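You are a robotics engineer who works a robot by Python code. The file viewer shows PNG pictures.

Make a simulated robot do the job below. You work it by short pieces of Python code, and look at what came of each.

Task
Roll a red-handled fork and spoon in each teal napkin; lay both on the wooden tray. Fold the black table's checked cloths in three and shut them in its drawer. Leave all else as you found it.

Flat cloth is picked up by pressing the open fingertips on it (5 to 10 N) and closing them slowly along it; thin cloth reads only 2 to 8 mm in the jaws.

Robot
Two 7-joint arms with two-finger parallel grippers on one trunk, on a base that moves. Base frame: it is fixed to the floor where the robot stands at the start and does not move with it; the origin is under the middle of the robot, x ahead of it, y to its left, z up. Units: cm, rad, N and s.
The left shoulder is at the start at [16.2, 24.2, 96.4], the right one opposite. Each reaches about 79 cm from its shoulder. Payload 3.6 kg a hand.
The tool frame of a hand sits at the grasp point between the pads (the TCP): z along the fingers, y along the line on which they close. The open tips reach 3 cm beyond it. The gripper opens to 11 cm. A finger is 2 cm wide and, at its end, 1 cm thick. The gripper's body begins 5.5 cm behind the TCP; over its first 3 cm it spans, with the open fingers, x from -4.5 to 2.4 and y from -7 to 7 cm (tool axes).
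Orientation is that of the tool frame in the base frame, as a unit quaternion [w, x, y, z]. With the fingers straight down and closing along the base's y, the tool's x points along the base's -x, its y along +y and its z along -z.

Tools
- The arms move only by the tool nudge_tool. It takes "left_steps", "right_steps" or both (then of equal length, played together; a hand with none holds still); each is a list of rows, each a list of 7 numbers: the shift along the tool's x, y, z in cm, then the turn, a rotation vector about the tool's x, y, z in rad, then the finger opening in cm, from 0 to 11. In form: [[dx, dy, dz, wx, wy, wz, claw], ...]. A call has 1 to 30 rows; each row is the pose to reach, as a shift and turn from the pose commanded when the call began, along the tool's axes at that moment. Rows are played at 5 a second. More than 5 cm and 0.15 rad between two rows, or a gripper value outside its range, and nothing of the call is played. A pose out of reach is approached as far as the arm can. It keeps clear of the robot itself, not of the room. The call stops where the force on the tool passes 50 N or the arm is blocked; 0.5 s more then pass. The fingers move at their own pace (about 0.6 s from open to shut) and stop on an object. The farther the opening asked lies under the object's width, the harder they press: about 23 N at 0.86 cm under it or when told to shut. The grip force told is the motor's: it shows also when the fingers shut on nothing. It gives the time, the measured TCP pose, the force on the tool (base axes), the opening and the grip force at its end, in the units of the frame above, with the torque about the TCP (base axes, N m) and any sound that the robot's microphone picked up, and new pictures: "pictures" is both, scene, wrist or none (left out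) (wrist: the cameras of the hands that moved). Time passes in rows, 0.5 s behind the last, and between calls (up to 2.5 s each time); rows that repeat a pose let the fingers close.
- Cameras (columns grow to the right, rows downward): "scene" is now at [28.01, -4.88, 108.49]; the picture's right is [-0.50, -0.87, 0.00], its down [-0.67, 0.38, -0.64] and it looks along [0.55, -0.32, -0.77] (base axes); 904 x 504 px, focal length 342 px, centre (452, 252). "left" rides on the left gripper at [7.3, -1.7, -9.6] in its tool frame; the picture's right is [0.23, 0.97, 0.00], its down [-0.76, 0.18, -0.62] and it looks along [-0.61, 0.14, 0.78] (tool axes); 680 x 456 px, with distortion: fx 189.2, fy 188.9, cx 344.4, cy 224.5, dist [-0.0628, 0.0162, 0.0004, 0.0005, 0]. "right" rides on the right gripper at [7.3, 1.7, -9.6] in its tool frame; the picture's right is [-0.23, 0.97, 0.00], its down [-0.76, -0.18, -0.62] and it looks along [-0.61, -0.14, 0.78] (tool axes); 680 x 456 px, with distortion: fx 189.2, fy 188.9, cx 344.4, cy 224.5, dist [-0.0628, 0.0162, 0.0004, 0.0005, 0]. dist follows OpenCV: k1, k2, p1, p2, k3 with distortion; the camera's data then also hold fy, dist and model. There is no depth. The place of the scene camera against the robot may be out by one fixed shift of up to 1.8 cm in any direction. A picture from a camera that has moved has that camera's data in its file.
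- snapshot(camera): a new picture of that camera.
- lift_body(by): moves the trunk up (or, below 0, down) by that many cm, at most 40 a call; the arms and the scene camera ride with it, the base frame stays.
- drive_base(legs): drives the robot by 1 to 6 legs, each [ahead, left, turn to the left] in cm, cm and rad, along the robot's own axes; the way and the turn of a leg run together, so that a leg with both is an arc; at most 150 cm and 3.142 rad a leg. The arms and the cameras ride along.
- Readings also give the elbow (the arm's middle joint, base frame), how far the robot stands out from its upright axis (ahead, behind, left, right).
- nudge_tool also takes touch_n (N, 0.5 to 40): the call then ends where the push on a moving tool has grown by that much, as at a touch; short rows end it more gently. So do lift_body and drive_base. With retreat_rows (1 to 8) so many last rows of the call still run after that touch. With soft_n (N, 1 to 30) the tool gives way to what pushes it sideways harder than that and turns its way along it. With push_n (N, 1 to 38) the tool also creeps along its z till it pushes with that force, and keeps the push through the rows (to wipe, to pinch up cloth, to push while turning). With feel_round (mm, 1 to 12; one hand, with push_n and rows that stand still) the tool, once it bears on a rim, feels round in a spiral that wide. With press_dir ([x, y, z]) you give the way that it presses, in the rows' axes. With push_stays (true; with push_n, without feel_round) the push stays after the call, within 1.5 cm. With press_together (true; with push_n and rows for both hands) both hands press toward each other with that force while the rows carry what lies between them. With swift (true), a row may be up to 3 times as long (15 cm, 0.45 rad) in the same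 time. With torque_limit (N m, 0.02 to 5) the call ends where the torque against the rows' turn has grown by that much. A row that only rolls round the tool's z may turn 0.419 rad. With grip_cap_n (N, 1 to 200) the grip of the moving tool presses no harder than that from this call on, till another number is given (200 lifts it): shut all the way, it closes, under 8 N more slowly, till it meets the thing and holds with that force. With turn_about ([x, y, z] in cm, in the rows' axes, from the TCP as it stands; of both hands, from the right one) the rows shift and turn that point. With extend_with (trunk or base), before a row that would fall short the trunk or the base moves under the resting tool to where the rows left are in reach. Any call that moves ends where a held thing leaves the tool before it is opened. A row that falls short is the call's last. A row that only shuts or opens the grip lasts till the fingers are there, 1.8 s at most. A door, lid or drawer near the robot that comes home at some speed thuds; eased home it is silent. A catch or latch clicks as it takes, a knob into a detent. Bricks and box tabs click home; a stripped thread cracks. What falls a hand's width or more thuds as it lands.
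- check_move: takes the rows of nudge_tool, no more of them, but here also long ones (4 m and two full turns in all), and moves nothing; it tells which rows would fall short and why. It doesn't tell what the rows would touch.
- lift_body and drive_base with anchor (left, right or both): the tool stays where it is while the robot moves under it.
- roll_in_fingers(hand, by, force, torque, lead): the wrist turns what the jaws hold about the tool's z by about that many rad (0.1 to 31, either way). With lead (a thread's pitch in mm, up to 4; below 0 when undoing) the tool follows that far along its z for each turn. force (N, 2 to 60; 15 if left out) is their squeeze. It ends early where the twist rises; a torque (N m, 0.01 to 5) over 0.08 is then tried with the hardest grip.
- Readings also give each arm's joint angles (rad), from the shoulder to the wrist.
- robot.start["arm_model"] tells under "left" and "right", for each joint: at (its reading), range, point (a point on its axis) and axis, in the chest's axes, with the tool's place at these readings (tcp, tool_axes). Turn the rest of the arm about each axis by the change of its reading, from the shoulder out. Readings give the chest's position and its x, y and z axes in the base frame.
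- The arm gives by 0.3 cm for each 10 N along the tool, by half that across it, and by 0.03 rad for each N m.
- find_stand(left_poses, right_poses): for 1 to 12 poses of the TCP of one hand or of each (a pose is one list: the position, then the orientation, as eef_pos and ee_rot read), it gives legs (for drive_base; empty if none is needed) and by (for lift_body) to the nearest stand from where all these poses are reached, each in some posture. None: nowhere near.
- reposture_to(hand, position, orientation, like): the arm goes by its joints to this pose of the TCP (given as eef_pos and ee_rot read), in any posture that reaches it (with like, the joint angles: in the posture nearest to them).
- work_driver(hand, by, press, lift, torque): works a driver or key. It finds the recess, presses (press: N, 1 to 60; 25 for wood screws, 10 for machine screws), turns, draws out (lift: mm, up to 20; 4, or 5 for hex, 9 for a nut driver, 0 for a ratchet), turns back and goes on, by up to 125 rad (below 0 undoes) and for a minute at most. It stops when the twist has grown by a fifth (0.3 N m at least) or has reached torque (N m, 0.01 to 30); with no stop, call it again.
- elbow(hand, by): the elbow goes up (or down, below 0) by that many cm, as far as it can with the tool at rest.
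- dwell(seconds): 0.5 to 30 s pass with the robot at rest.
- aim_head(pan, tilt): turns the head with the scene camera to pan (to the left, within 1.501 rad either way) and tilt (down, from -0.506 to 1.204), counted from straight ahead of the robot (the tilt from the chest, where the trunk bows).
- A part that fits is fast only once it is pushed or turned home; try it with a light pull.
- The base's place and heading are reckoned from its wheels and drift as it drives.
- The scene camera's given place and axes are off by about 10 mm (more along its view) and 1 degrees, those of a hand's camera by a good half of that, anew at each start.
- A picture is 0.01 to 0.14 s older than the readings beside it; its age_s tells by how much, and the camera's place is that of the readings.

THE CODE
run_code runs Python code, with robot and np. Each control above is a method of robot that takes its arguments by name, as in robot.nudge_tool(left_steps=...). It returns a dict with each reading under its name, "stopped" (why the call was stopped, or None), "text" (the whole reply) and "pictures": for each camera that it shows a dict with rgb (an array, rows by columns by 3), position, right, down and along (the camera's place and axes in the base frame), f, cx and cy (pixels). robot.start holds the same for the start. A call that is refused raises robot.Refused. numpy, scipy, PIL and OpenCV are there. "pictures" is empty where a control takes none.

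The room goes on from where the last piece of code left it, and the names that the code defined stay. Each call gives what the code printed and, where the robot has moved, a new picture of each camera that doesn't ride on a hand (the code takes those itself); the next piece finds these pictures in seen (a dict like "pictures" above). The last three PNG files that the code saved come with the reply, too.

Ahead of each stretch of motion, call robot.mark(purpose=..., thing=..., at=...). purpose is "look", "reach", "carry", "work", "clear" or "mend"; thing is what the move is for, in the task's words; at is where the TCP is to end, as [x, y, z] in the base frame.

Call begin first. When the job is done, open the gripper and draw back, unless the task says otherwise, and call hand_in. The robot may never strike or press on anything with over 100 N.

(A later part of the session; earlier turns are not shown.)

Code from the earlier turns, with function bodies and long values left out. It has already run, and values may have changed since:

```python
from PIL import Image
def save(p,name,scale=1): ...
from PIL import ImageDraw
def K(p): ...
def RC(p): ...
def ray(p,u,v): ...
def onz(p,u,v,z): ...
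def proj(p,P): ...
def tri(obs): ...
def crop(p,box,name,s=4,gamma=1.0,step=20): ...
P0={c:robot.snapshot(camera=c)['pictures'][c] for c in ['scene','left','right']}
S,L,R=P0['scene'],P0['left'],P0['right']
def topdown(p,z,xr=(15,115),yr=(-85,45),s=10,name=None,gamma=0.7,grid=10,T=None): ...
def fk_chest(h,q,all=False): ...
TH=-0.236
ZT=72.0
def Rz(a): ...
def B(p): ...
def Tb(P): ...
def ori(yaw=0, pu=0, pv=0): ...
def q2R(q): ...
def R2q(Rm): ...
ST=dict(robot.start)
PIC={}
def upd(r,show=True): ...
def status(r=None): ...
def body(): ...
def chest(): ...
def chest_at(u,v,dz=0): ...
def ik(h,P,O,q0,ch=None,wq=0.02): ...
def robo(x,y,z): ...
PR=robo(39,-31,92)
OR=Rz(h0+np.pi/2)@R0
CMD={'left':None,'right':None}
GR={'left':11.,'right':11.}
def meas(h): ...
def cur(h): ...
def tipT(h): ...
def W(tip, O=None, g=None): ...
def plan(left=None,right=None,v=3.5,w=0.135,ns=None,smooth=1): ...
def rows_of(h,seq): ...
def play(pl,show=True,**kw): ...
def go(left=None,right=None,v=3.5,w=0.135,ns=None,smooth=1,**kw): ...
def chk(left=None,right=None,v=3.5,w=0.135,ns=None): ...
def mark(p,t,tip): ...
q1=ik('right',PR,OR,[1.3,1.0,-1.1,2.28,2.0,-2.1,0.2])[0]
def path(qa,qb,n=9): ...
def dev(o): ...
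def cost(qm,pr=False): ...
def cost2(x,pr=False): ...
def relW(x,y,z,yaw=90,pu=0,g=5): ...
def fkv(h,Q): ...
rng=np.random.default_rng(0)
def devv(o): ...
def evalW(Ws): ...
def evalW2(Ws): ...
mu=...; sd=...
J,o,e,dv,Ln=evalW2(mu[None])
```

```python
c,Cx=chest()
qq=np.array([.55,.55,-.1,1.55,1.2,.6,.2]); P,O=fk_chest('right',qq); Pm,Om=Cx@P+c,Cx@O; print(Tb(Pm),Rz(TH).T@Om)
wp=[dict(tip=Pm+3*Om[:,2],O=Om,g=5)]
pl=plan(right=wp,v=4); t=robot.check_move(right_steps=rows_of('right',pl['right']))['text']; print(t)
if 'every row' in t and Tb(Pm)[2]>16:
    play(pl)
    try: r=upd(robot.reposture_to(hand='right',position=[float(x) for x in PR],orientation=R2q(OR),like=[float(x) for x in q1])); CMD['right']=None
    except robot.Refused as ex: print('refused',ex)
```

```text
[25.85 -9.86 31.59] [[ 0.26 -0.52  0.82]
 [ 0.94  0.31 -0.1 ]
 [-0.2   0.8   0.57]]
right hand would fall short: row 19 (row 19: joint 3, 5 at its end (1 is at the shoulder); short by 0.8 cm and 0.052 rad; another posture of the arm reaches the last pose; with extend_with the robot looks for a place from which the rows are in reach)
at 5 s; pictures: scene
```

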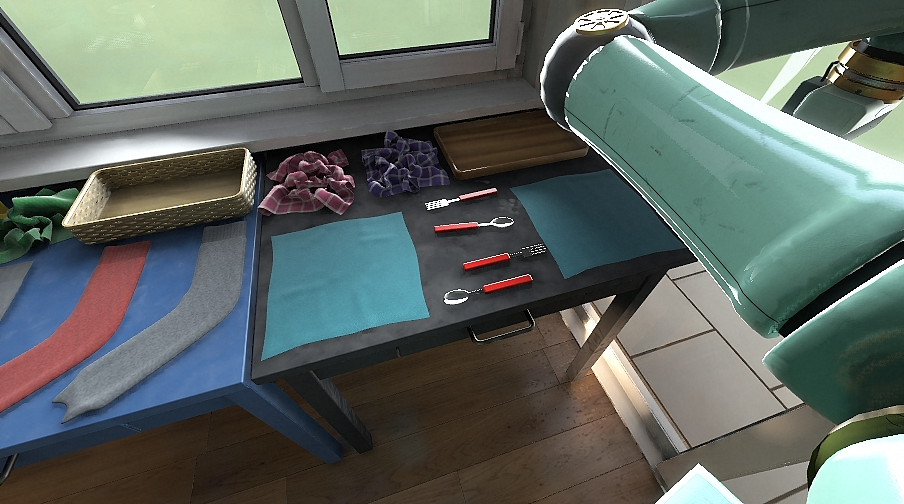

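```python
done=False
for a in [relW(62,-32,95,90,60),relW(68,-30,100,90,75),relW(68,-35,110,90,90),relW(66,-25,92,60,55),relW(58,-30,88,90,45),relW(70,-25,115,60,90)]:
    Pm=a['tip']-3*a['O'][:,2]
    q,e_,el=ik('right',Pm,a['O'],[1.1,1.0,-.9,2.0,1.,-1,0.]); print(q,e_,el)
    try:
        r=upd(robot.reposture_to(hand='right',position=[float(x) for x in Pm],orientation=R2q(a['O']),like=[float(x) for x in q])); CMD['right']=None; done=True; break
    except robot.Refused as ex: print('refused',ex)
```

```text
[ 1.1   1.14 -0.96  2.1   0.8  -1.21 -0.18] 4.685450766909468e-06 [-13.42 -25.95  31.64]
refused it found no way there; nothing moved
[ 1.12  0.99 -0.94  1.95  0.47 -1.09 -0.15] 1.2848591384518675e-05 [-10.7  -22.51  29.43]
t 11.9 stopped: None
  l tcp [-19.05  60.98  20.03] tip [-19.03  60.98  17.03] z [ 0.01  0.   -1.  ] x [-0.23  0.97  0.  ] F [ 0.36 -0.22 -0.2 ] w 5.0 gf 0.1 elb [-43.79  76.09  40.4 ] q [ 1.98  1.44 -1.81  2.33  2.14 -1.84 -0.1 ]
  r tcp [23.45  5.34 28.76] tip [26.27  6.02 27.98] z [ 0.94  0.23 -0.26] x [ 0.23 -0.97 -0.  ] F [-0.23  1.38 -1.  ] w 11.0 gf 0.1 elb [-10.45 -22.88  30.39] q [ 1.19  1.01 -1.02  1.96  0.47 -1.08 -0.1 ]
at 12 s; pictures: scene
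```

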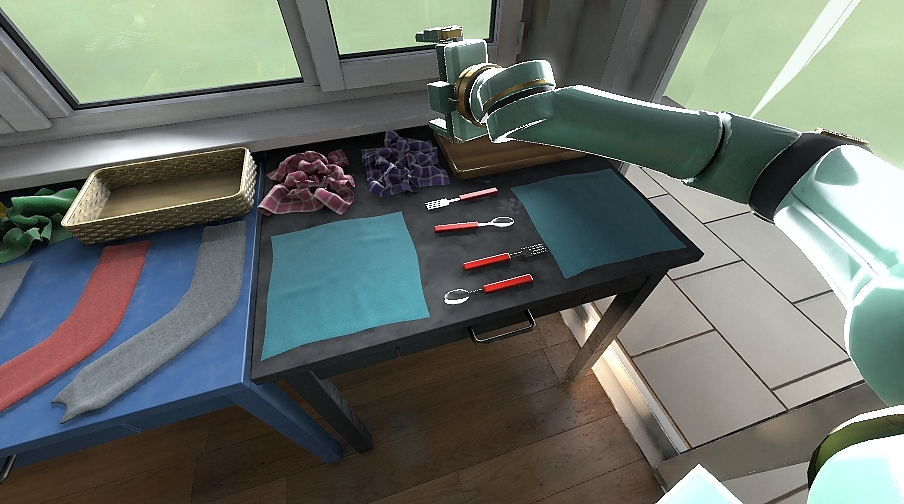

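```python
P2=dict(seen['scene'])
def tmap(p,h=0,ur=(-8,68),vr=(-48,48),s=14,name='a.png',gamma=0.7,grid=5):
    return topdown(p,h,xr=ur,yr=vr,s=s,name=name,gamma=gamma,grid=grid,T=B)
tmap(P2)
crop(P2,(540,0,904,504),'b.png',2.5,0.8)
for uv in [(251,380),(703,256),(262,360),(430,317),(403,212),(271,236),(511,187),(612,169),(687,247),(565,279)]: print(uv,Tb(onz(P2,*uv,ZT)))
for uv in [(655,468),(668,458),(690,447),(590,362),(612,355),(563,312),(585,305)]: print(uv,Tb(onz(P2,*uv,2)))
```

```text
(251, 380) [-1.24 42.97  0.  ]
(703, 256) [ -0.38 -40.42   0.  ]
(262, 360) [ 1.59 41.56  0.  ]
(430, 317) [ 1.57 14.36  0.  ]
(403, 212) [28.38 13.83  0.  ]
(271, 236) [28.98 41.36  0.  ]
(511, 187) [ 29.61 -12.22   0.  ]
(612, 169) [ 28.99 -38.98   0.  ]
(687, 247) [  2.45 -39.03   0.  ]
(565, 279) [  2.25 -11.7    0.  ]
(655, 468) [-29.37 -45.04 -70.  ]
(668, 458) [-28.24 -50.61 -70.  ]
(690, 447) [-27.64 -59.28 -70.  ]
(590, 362) [  5.6  -43.48 -70.  ]
(612, 355) [  5.68 -52.74 -70.  ]
(563, 312) [ 27.12 -43.92 -70.  ]
(585, 305) [ 27.53 -54.18 -70.  ]
at 12 s; pictures: a.png, b.png
```

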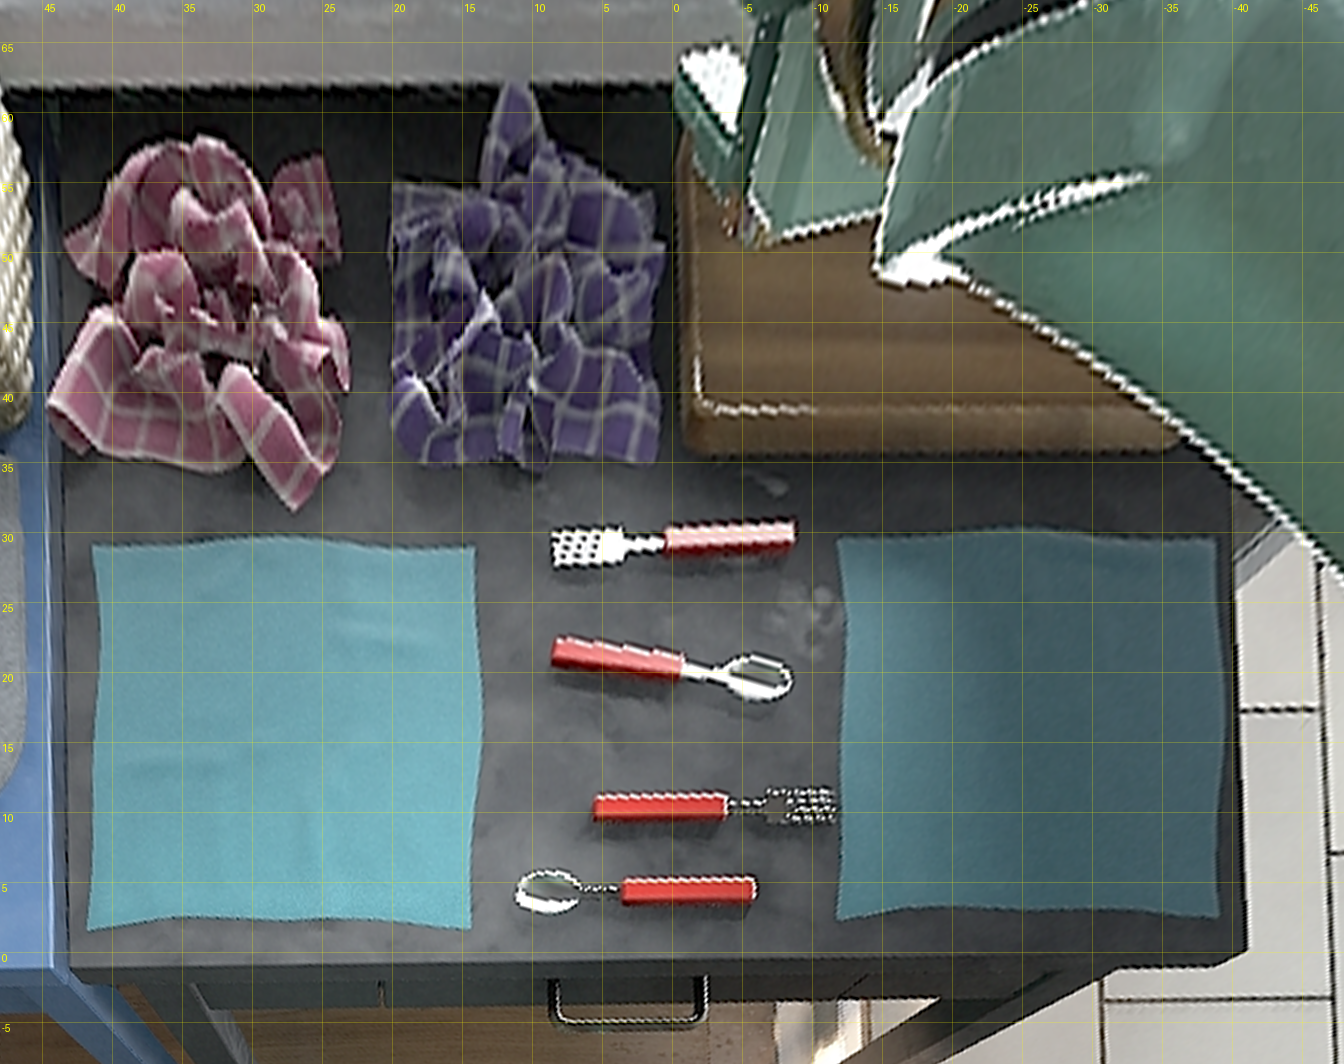

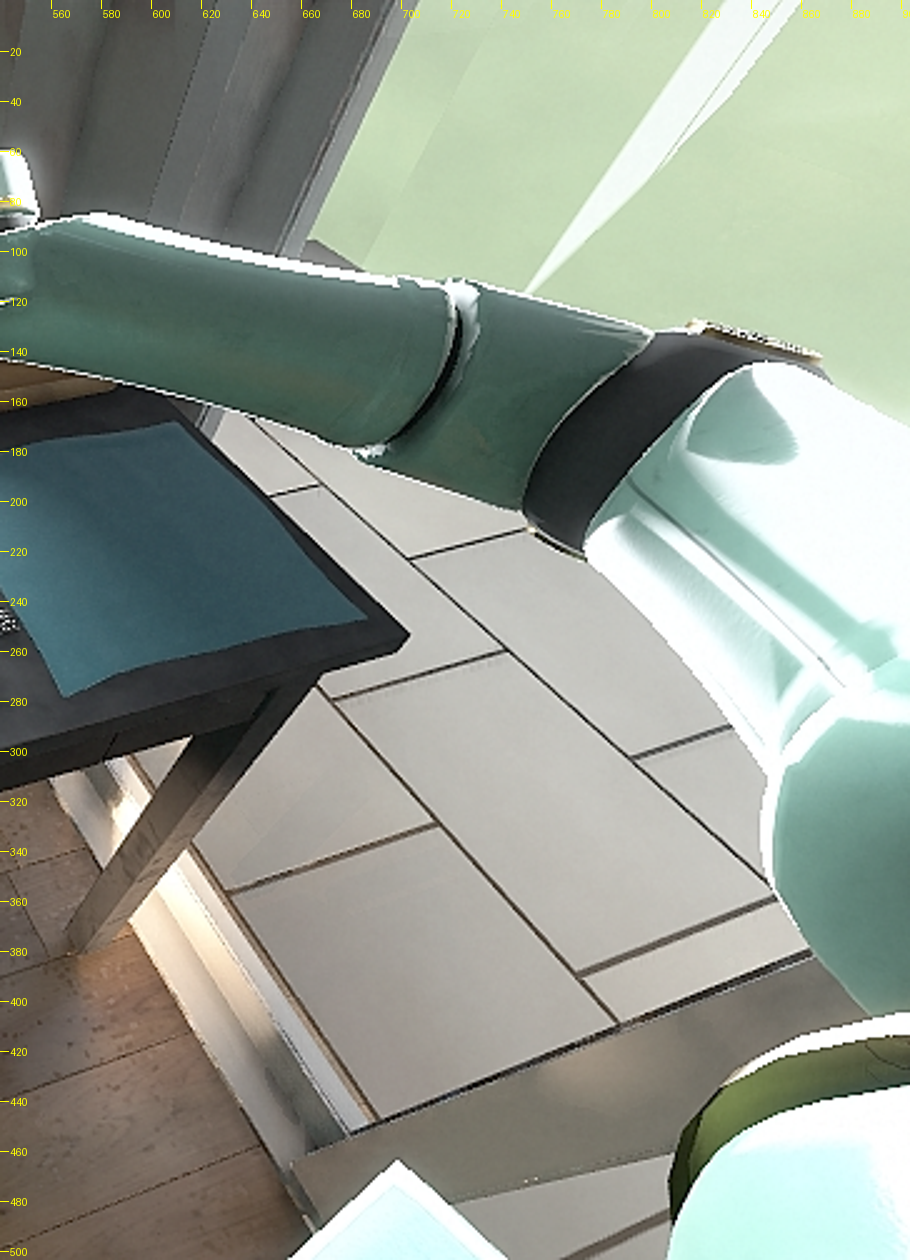

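```python
def snap(c):
    p=robot.snapshot(camera=c)['pictures'][c]; PIC[c]=p; return p
save(snap('left'),'a.png',2); save(snap('right'),'b.png',2)
crop(P2,(245,115,465,230),'c.png',7,0.6)
```

```text
at 12 s; pictures: a.png, b.png, c.png
```

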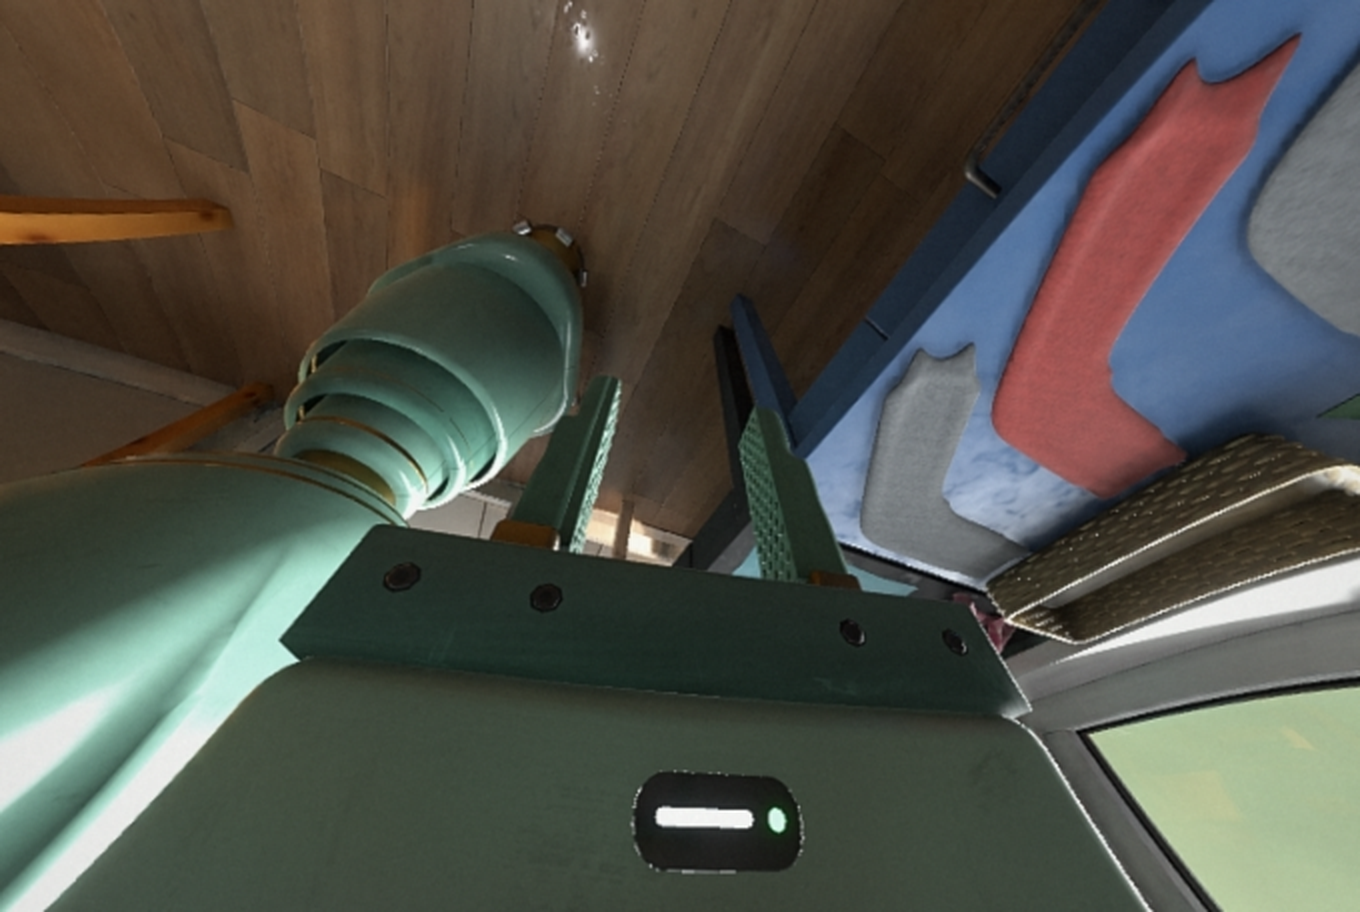

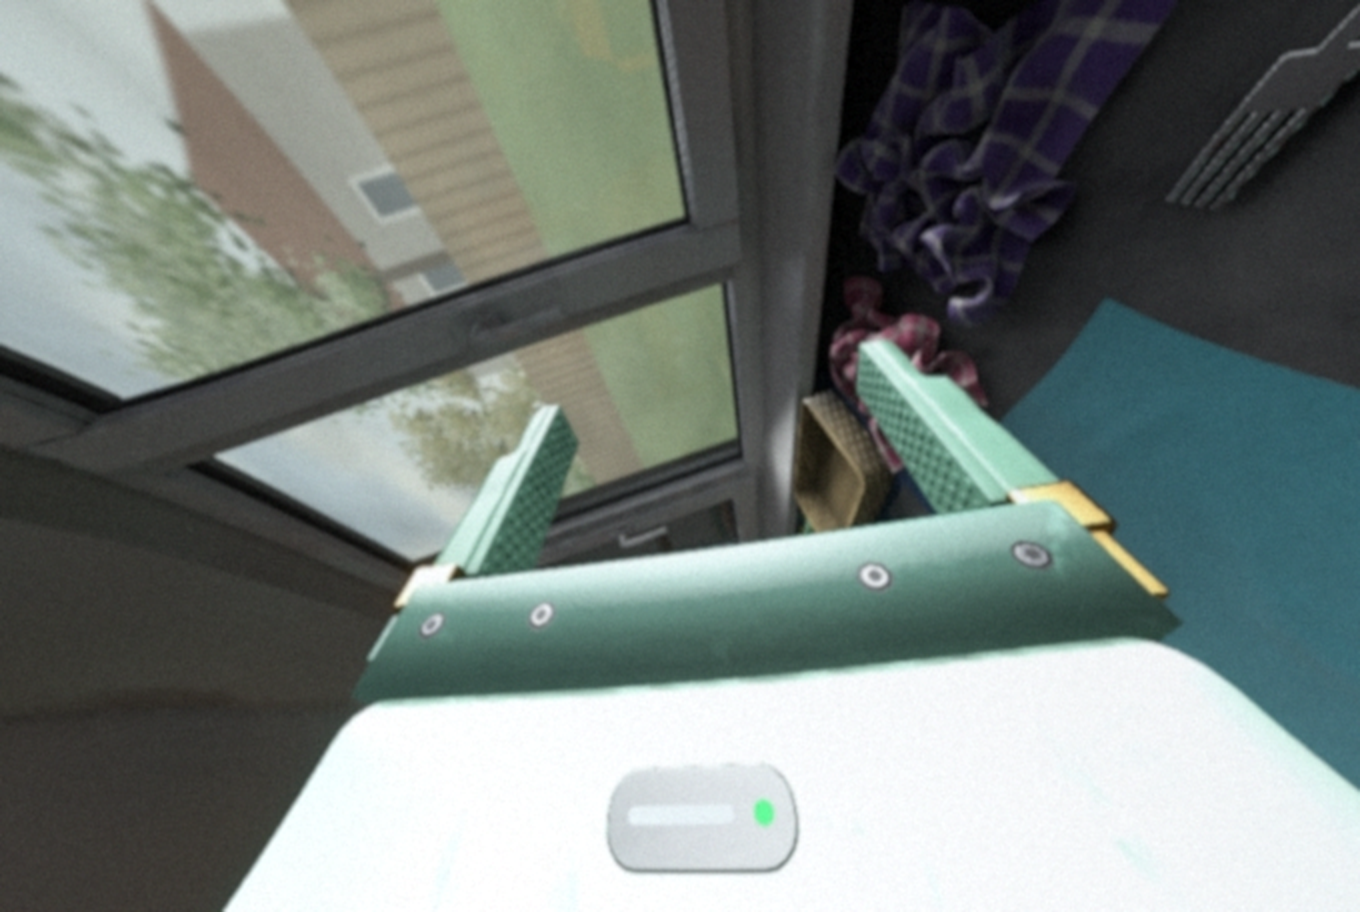

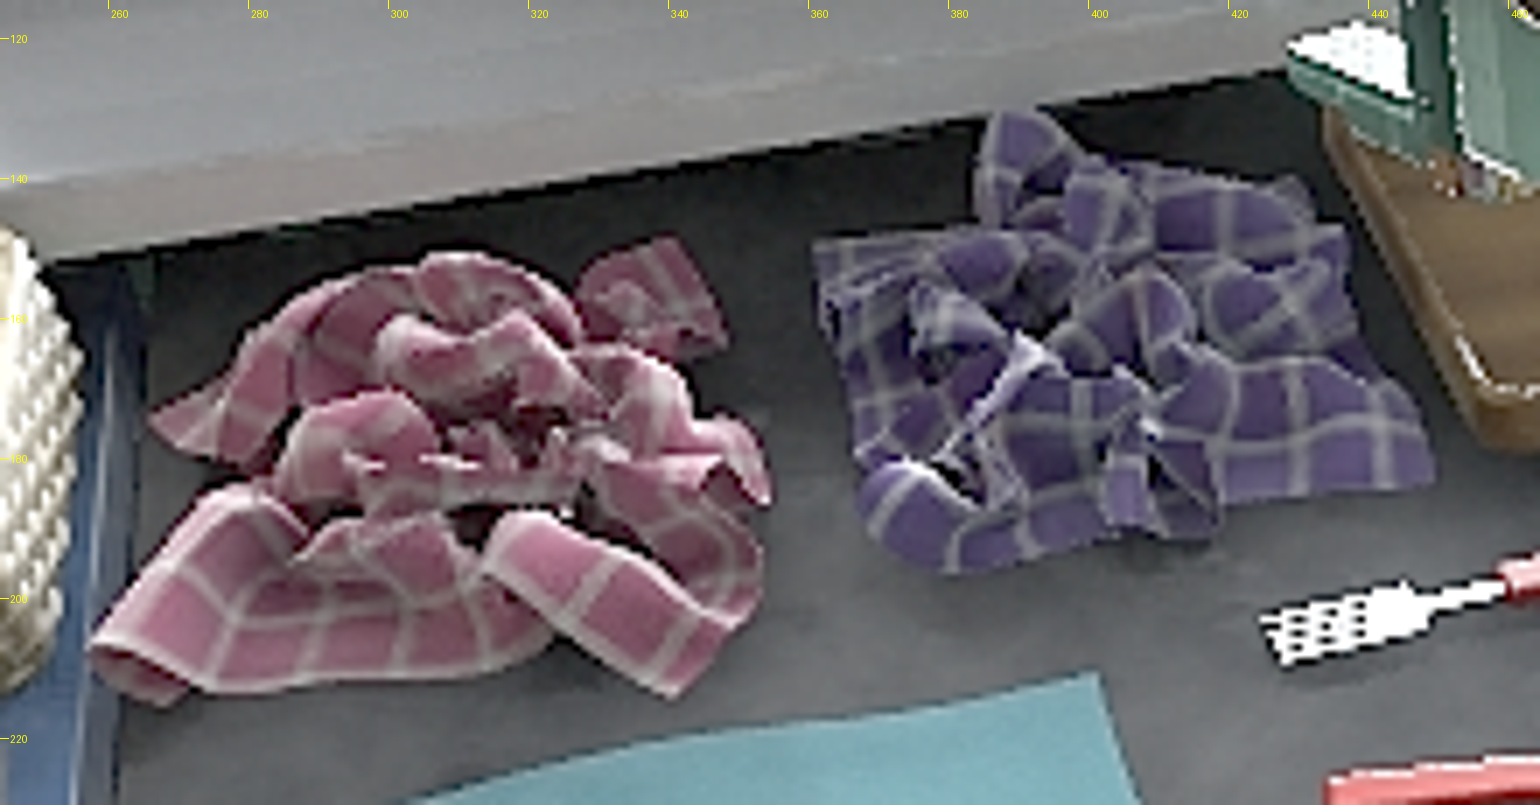

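```python
def drive_to(u,v,dh=0,**kw):
    x,y,h=ST['robot x, y, heading']; t=B([u,v,0]); th=TH+dh-h
    d=Rz(-h-th/2)@np.array([t[0]-x,t[1]-y,0]); d/=np.sinc(th/2/np.pi)
    print('leg',d[:2],th)
    r=upd(robot.drive_base(legs=[[float(d[0]),float(d[1]),float(th)]],**kw)); CMD['left']=CMD['right']=None; body(); return r
robot.mark(purpose='reach',thing='red-handled fork and spoon',at=[float(x) for x in B((45,-14,28))])
drive_to(-24,16)
r=upd(robot.aim_head(pan=0,tilt=0.92),False); P3=dict(r['pictures']['scene']); print(Tb(P3['position']))
tmap(P3)
```

```text
leg [22.45 -5.9 ] -0.238
t 15.4 stopped: None
  l tcp [12.53 49.77 20.06] tip [12.54 49.77 17.06] z [ 0. -0. -1.] x [ 0.01  1.   -0.  ] F [ 0.34 -0.12  0.1 ] w 5.0 gf 0.2 elb [-7.87 70.39 40.39] q [ 1.98  1.44 -1.81  2.33  2.14 -1.84 -0.1 ]
  r tcp [ 40.38 -14.39  28.75] tip [ 43.28 -14.4   27.97] z [ 0.97 -0.01 -0.26] x [-0.01 -1.   -0.  ] F [ 0.28  1.4  -1.  ] w 11.0 gf 0.0 elb [  0.7  -33.68  30.41] q [ 1.18  1.01 -1.02  1.96  0.47 -1.08 -0.1 ]
base uv [-24.95  15.9 ] rel heading -0.0030000000000000027 chest [-17.16  15.79  40.13] axes [[0.9483, -0.2357, -0.2126], [0.2412, 0.9705, -0.0001], [0.2063, -0.0512, 0.9771]] travel [-23.4, 52.9] out [70.0, 30.0, 61.0, 57.0] head [-0.52, 0.88]
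[-4.45 15.68 51.9 ]
at 17 s; pictures: scene, a.png
```

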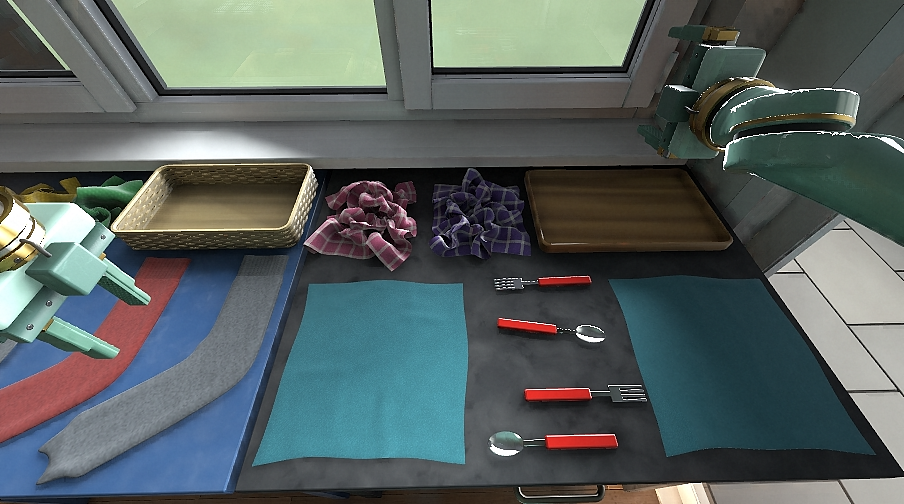

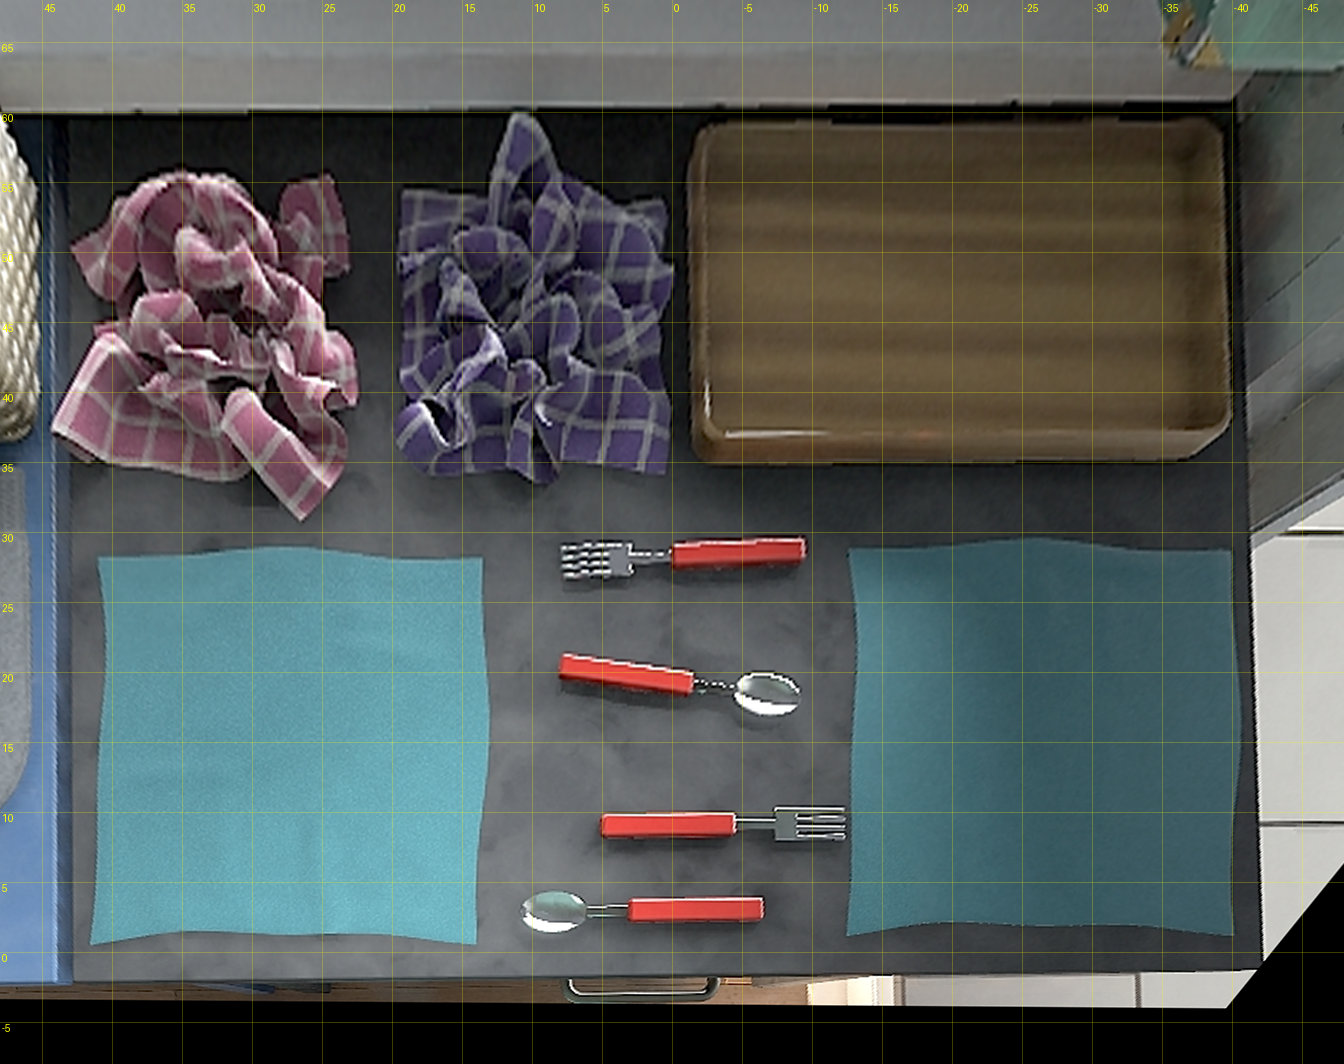

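```python
def finger_pts(h,st=None):
    st=st or ST; p=np.array(st[h+'_eef_pos']);Rm=q2R(st[h+'_ee_rot']);w=st[h+'_gripper_width']/2
    o=[]
    for s in(1,-1):
        o.append([p+Rm@np.array([x,s*(w+y),3]) for x,y in[(1,0),(-1,0),(-1,1),(1,1)]])
    return np.array(o)
def overlay(p,box,polys,name,s=6,gamma=.7):
    im=crop(p,box,name,s,gamma); d=ImageDraw.Draw(im)
    for P in polys:
        uv=(proj(p,P)-np.array(box[:2])+.5)*s
        if len(uv)==1: d.ellipse([uv[0,0]-4,uv[0,1]-4,uv[0,0]+4,uv[0,1]+4],outline='red')
        else: d.line([tuple(x) for x in np.r_[uv,uv[:1]]],fill='red')
    im.save(name); return im
def side(ims,name):
    w=sum(i.width for i in ims);h=max(i.height for i in ims);o=Image.new('RGB',(w,h));x=0
    for i in ims: o.paste(i,(x,0)); x+=i.width
    o.save(name); return o
ST3=dict(ST)
side([overlay(P3,(40,250,180,380),finger_pts('left'),'t.png'),overlay(P3,(625,15,745,170),finger_pts('right'),'t.png')],'a.png')
L3=snap('left');R3=snap('right')
overlay(L3,(0,0,680,456),finger_pts('left'),'b.png',2); overlay(R3,(0,0,680,456),finger_pts('right'),'c.png',2)
```

```text
at 17 s; pictures: a.png, b.png, c.png
```

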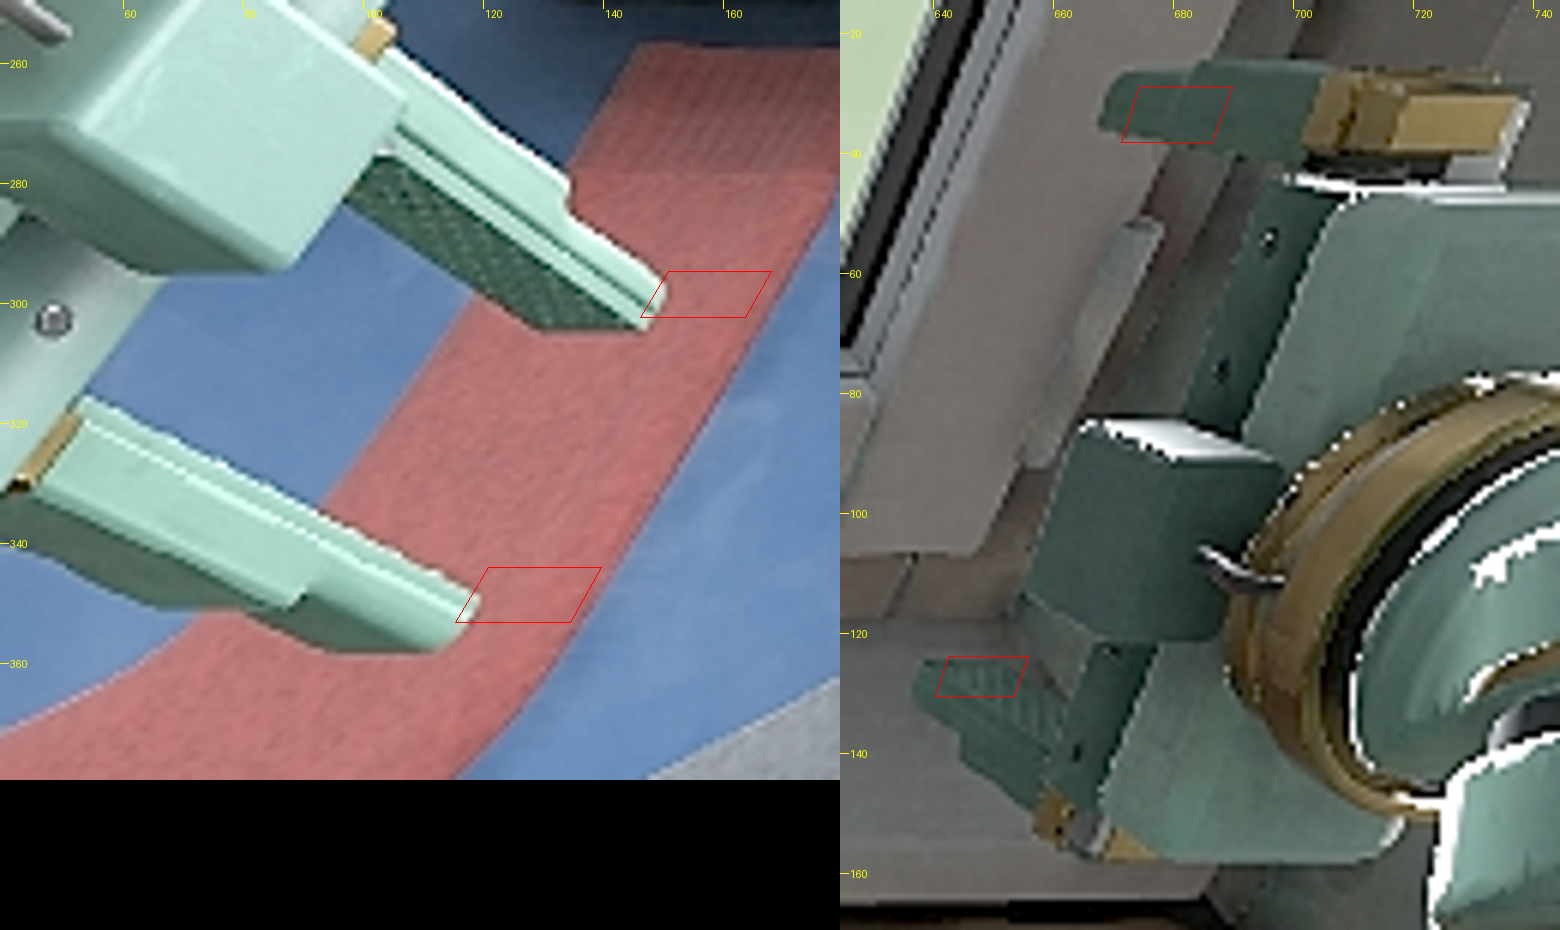

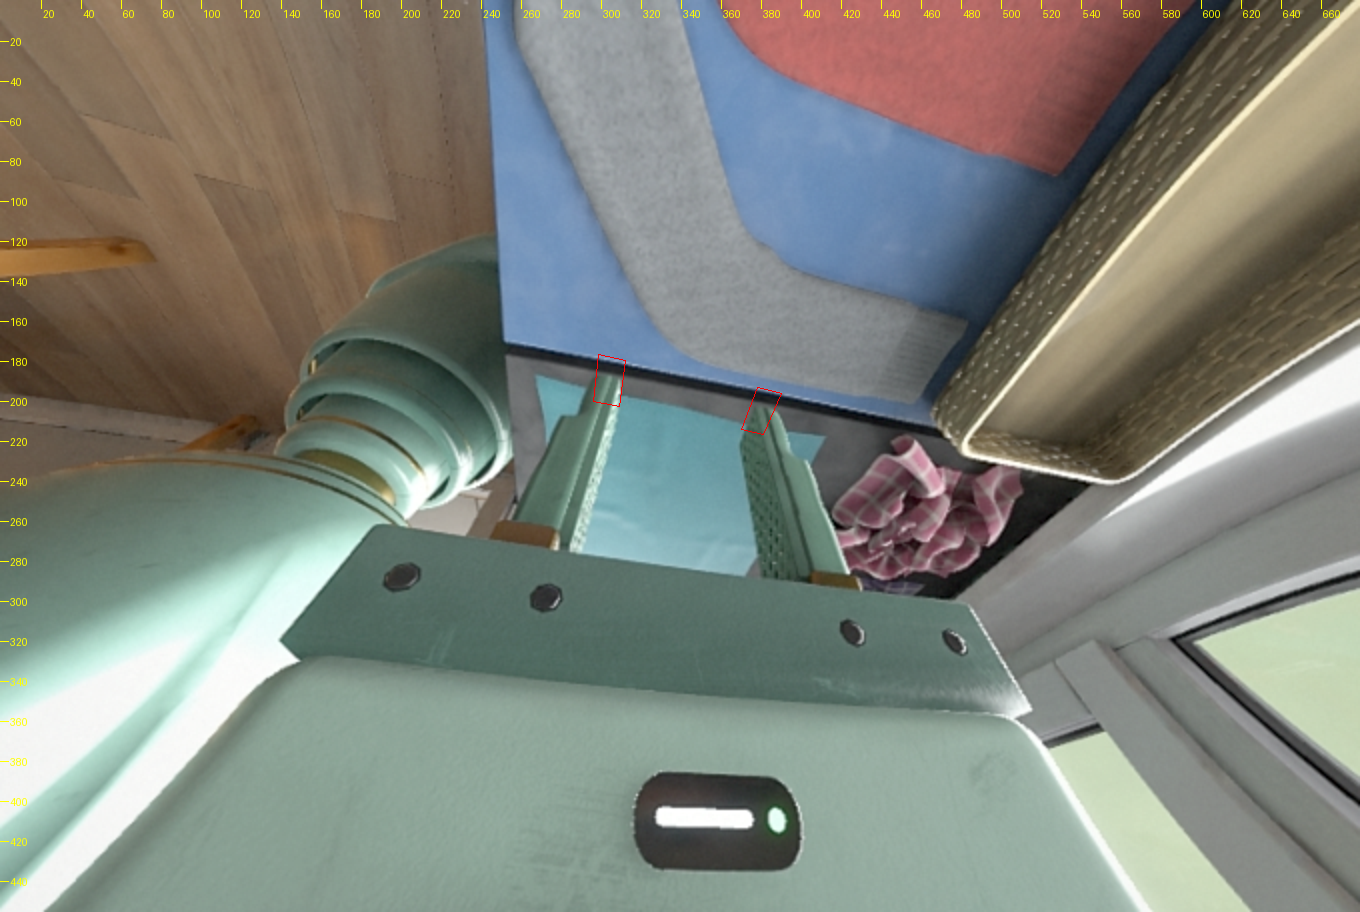

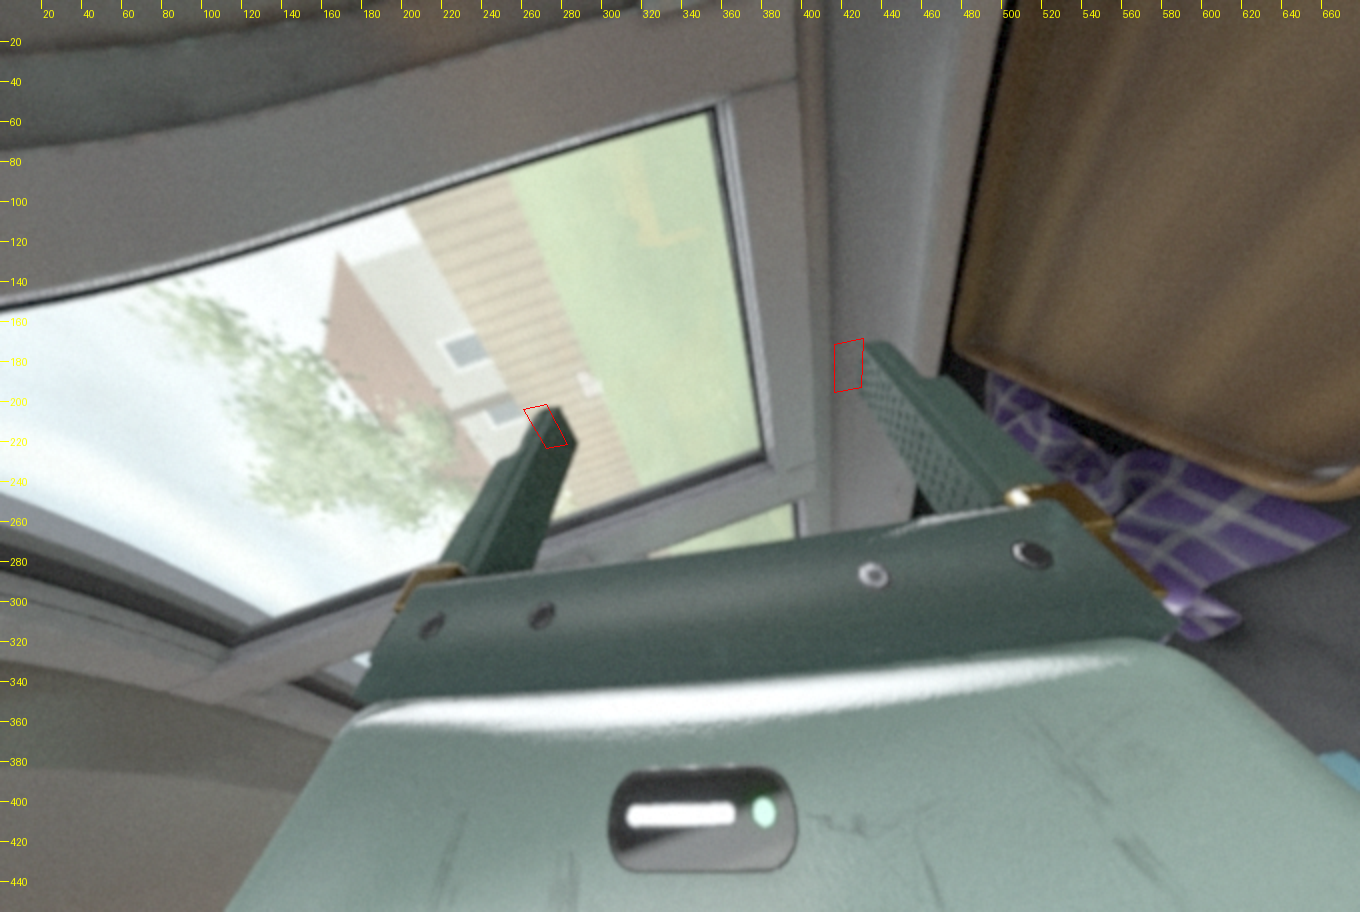

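```python
GR['right']=11.
mark('reach','red-handled fork',(28.5,-2.5,5))
wp=[W((31,-5,14),ori(90,20),5),W((28.5,-2.5,5),ori(90),4)]
chk(right=wp)
go(right=wp,v=[4,3])
def look(*cs):
    global LAST
    o=[snap(c) for c in cs]
    for p in o: p['st']=dict(ST)
    return o if len(o)>1 else o[0]
P4,R4=look('scene','right')
overlay(P4,(480,190,680,330),finger_pts('right'),'a.png',6)
overlay(R4,(0,0,680,456),finger_pts('right'),'b.png',2)
```

```text
11 rows: every row is in reach
t 20.0 stopped: None
  l tcp [12.55 49.77 20.04] tip [12.56 49.77 17.04] z [ 0. -0. -1.] x [ 0.01  1.   -0.  ] F [ 0.05 -0.19  0.1 ] w 5.0 gf 0.2 elb [-7.87 70.39 40.39] q [ 1.98  1.44 -1.81  2.33  2.14 -1.84 -0.1 ]
  r tcp [28.51 -2.47  7.98] tip [28.5  -2.47  4.98] z [-0.  0. -1.] x [-0. -1. -0.] F [0.  0.  0.2] w 3.9 gf 0.1 elb [  9.16 -23.92  28.  ] q [ 1.31  0.6  -1.29  1.6   1.81 -1.92 -0.02]
  extra {"right joints allow a turn about the tool's z of": [3.142, -2.967]}
at 20 s; pictures: scene, a.png, b.png
```

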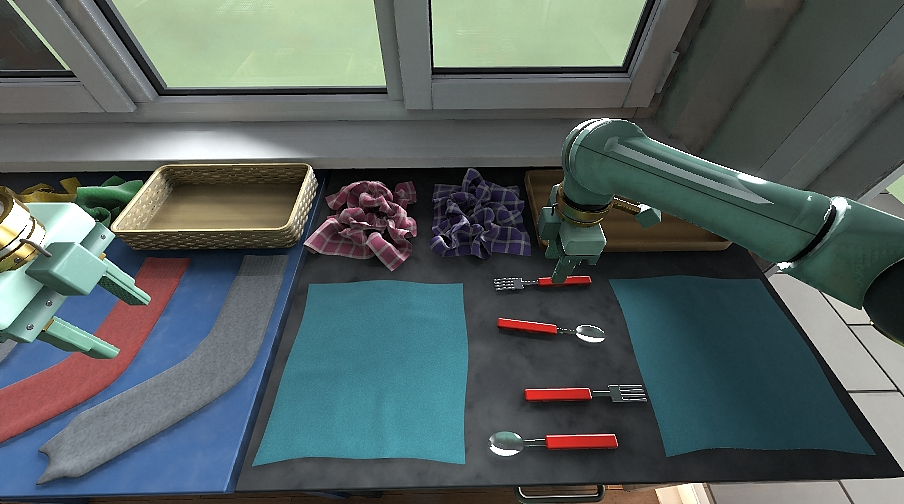

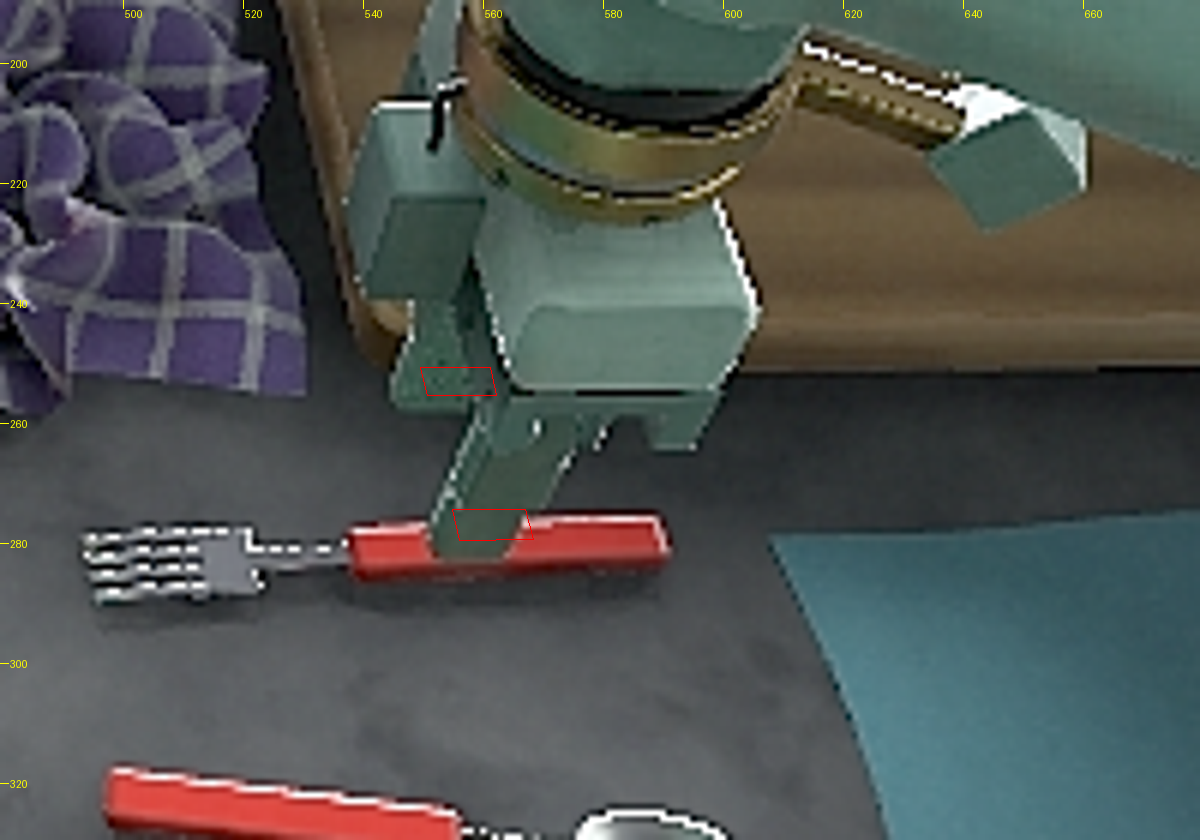

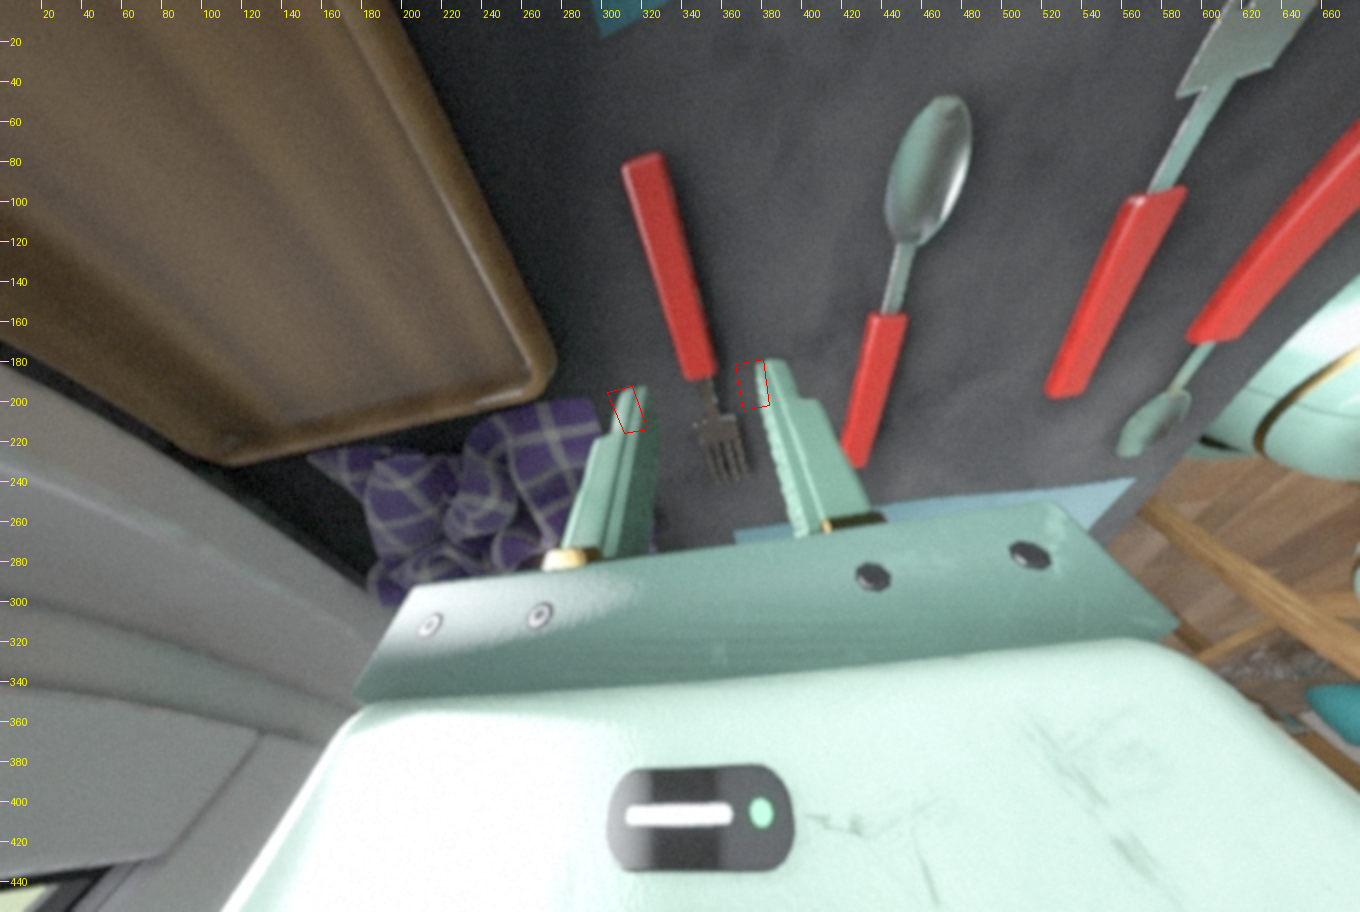

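```python
for p in(P3,L3,R3): p['st']=ST3
for c_ in P0: P0[c_]['st']=dict(robot.start)
def patches(lst,name,r=12,s=9):
    ims=[]
    for p,u,v in lst:
        box=(int(u)-r,int(v)-r,int(u)+r,int(v)+r); im=crop(p,box,'t.png',s,.7,step=5); d=ImageDraw.Draw(im)
        x,y=(u-box[0]+.5)*s,(v-box[1]+.5)*s; d.ellipse([x-3,y-3,x+3,y+3],outline='red'); ims.append(im)
    n=7; w=2*r*s+4; o=Image.new('RGB',(n*w,w*int(np.ceil(len(ims)/n))))
    for i,im in enumerate(ims): o.paste(im,((i%n)*w,(i//n)*w))
    o.save(name)
# fingertip observations: (cam, pic, hand, sign, x, outer, u, v)
FO=[('right',R4,'right',1,1,0,377,179.5),('right',R4,'right',-1,1,0,322,192.5),('right',R3,'right',1,1,0,428.5,173),('right',R3,'right',1,-1,0,427.5,193.5),('right',R3,'right',-1,1,0,279,202.5),('right',R3,'right',-1,-1,0,288,220.5),
('left',L3,'left',-1,1,0,310,188.5),('left',L3,'left',1,1,0,376.5,202),('left',L3,'left',1,-1,0,369.5,222),('left',L,'left',-1,1,0,268,181),('left',L,'left',-1,-1,0,269,203),('left',L,'left',1,1,0,413,210.5),('left',L,'left',1,-1,0,403,227),
('scene',P3,'left',1,1,0,129.3,304.5),('scene',P3,'left',1,-1,0,147.3,304.2),('scene',P3,'left',-1,-1,0,119.5,348.5),('scene',P3,'right',1,-1,0,638,124.5),('scene',P3,'right',-1,-1,0,667.5,35.5),('scene',P4,'right',-1,-1,0,545,257.5)]
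TO=[[('scene',P3,252,465.5),('left',L3,267,187)],[('scene',P3,309,283.5),('left',L3,412,217.5)],[('scene',P3,462.5,283.5),('right',R4,366,264.5)],[('scene',P3,464,464),('right',R4,567,238.5)],[('scene',P3,608,278.5),('right',R4,299,19)],[('scene',P3,530.5,255.5),('right',R4,295,198),('right',R3,676,263)]]
patches([(f[1],f[6],f[7]) for f in FO],'a.png'); patches([(o[1],o[2],o[3]) for t in TO for o in t],'b.png')
```

```text
at 20 s; pictures: a.png, t.png, b.png
```

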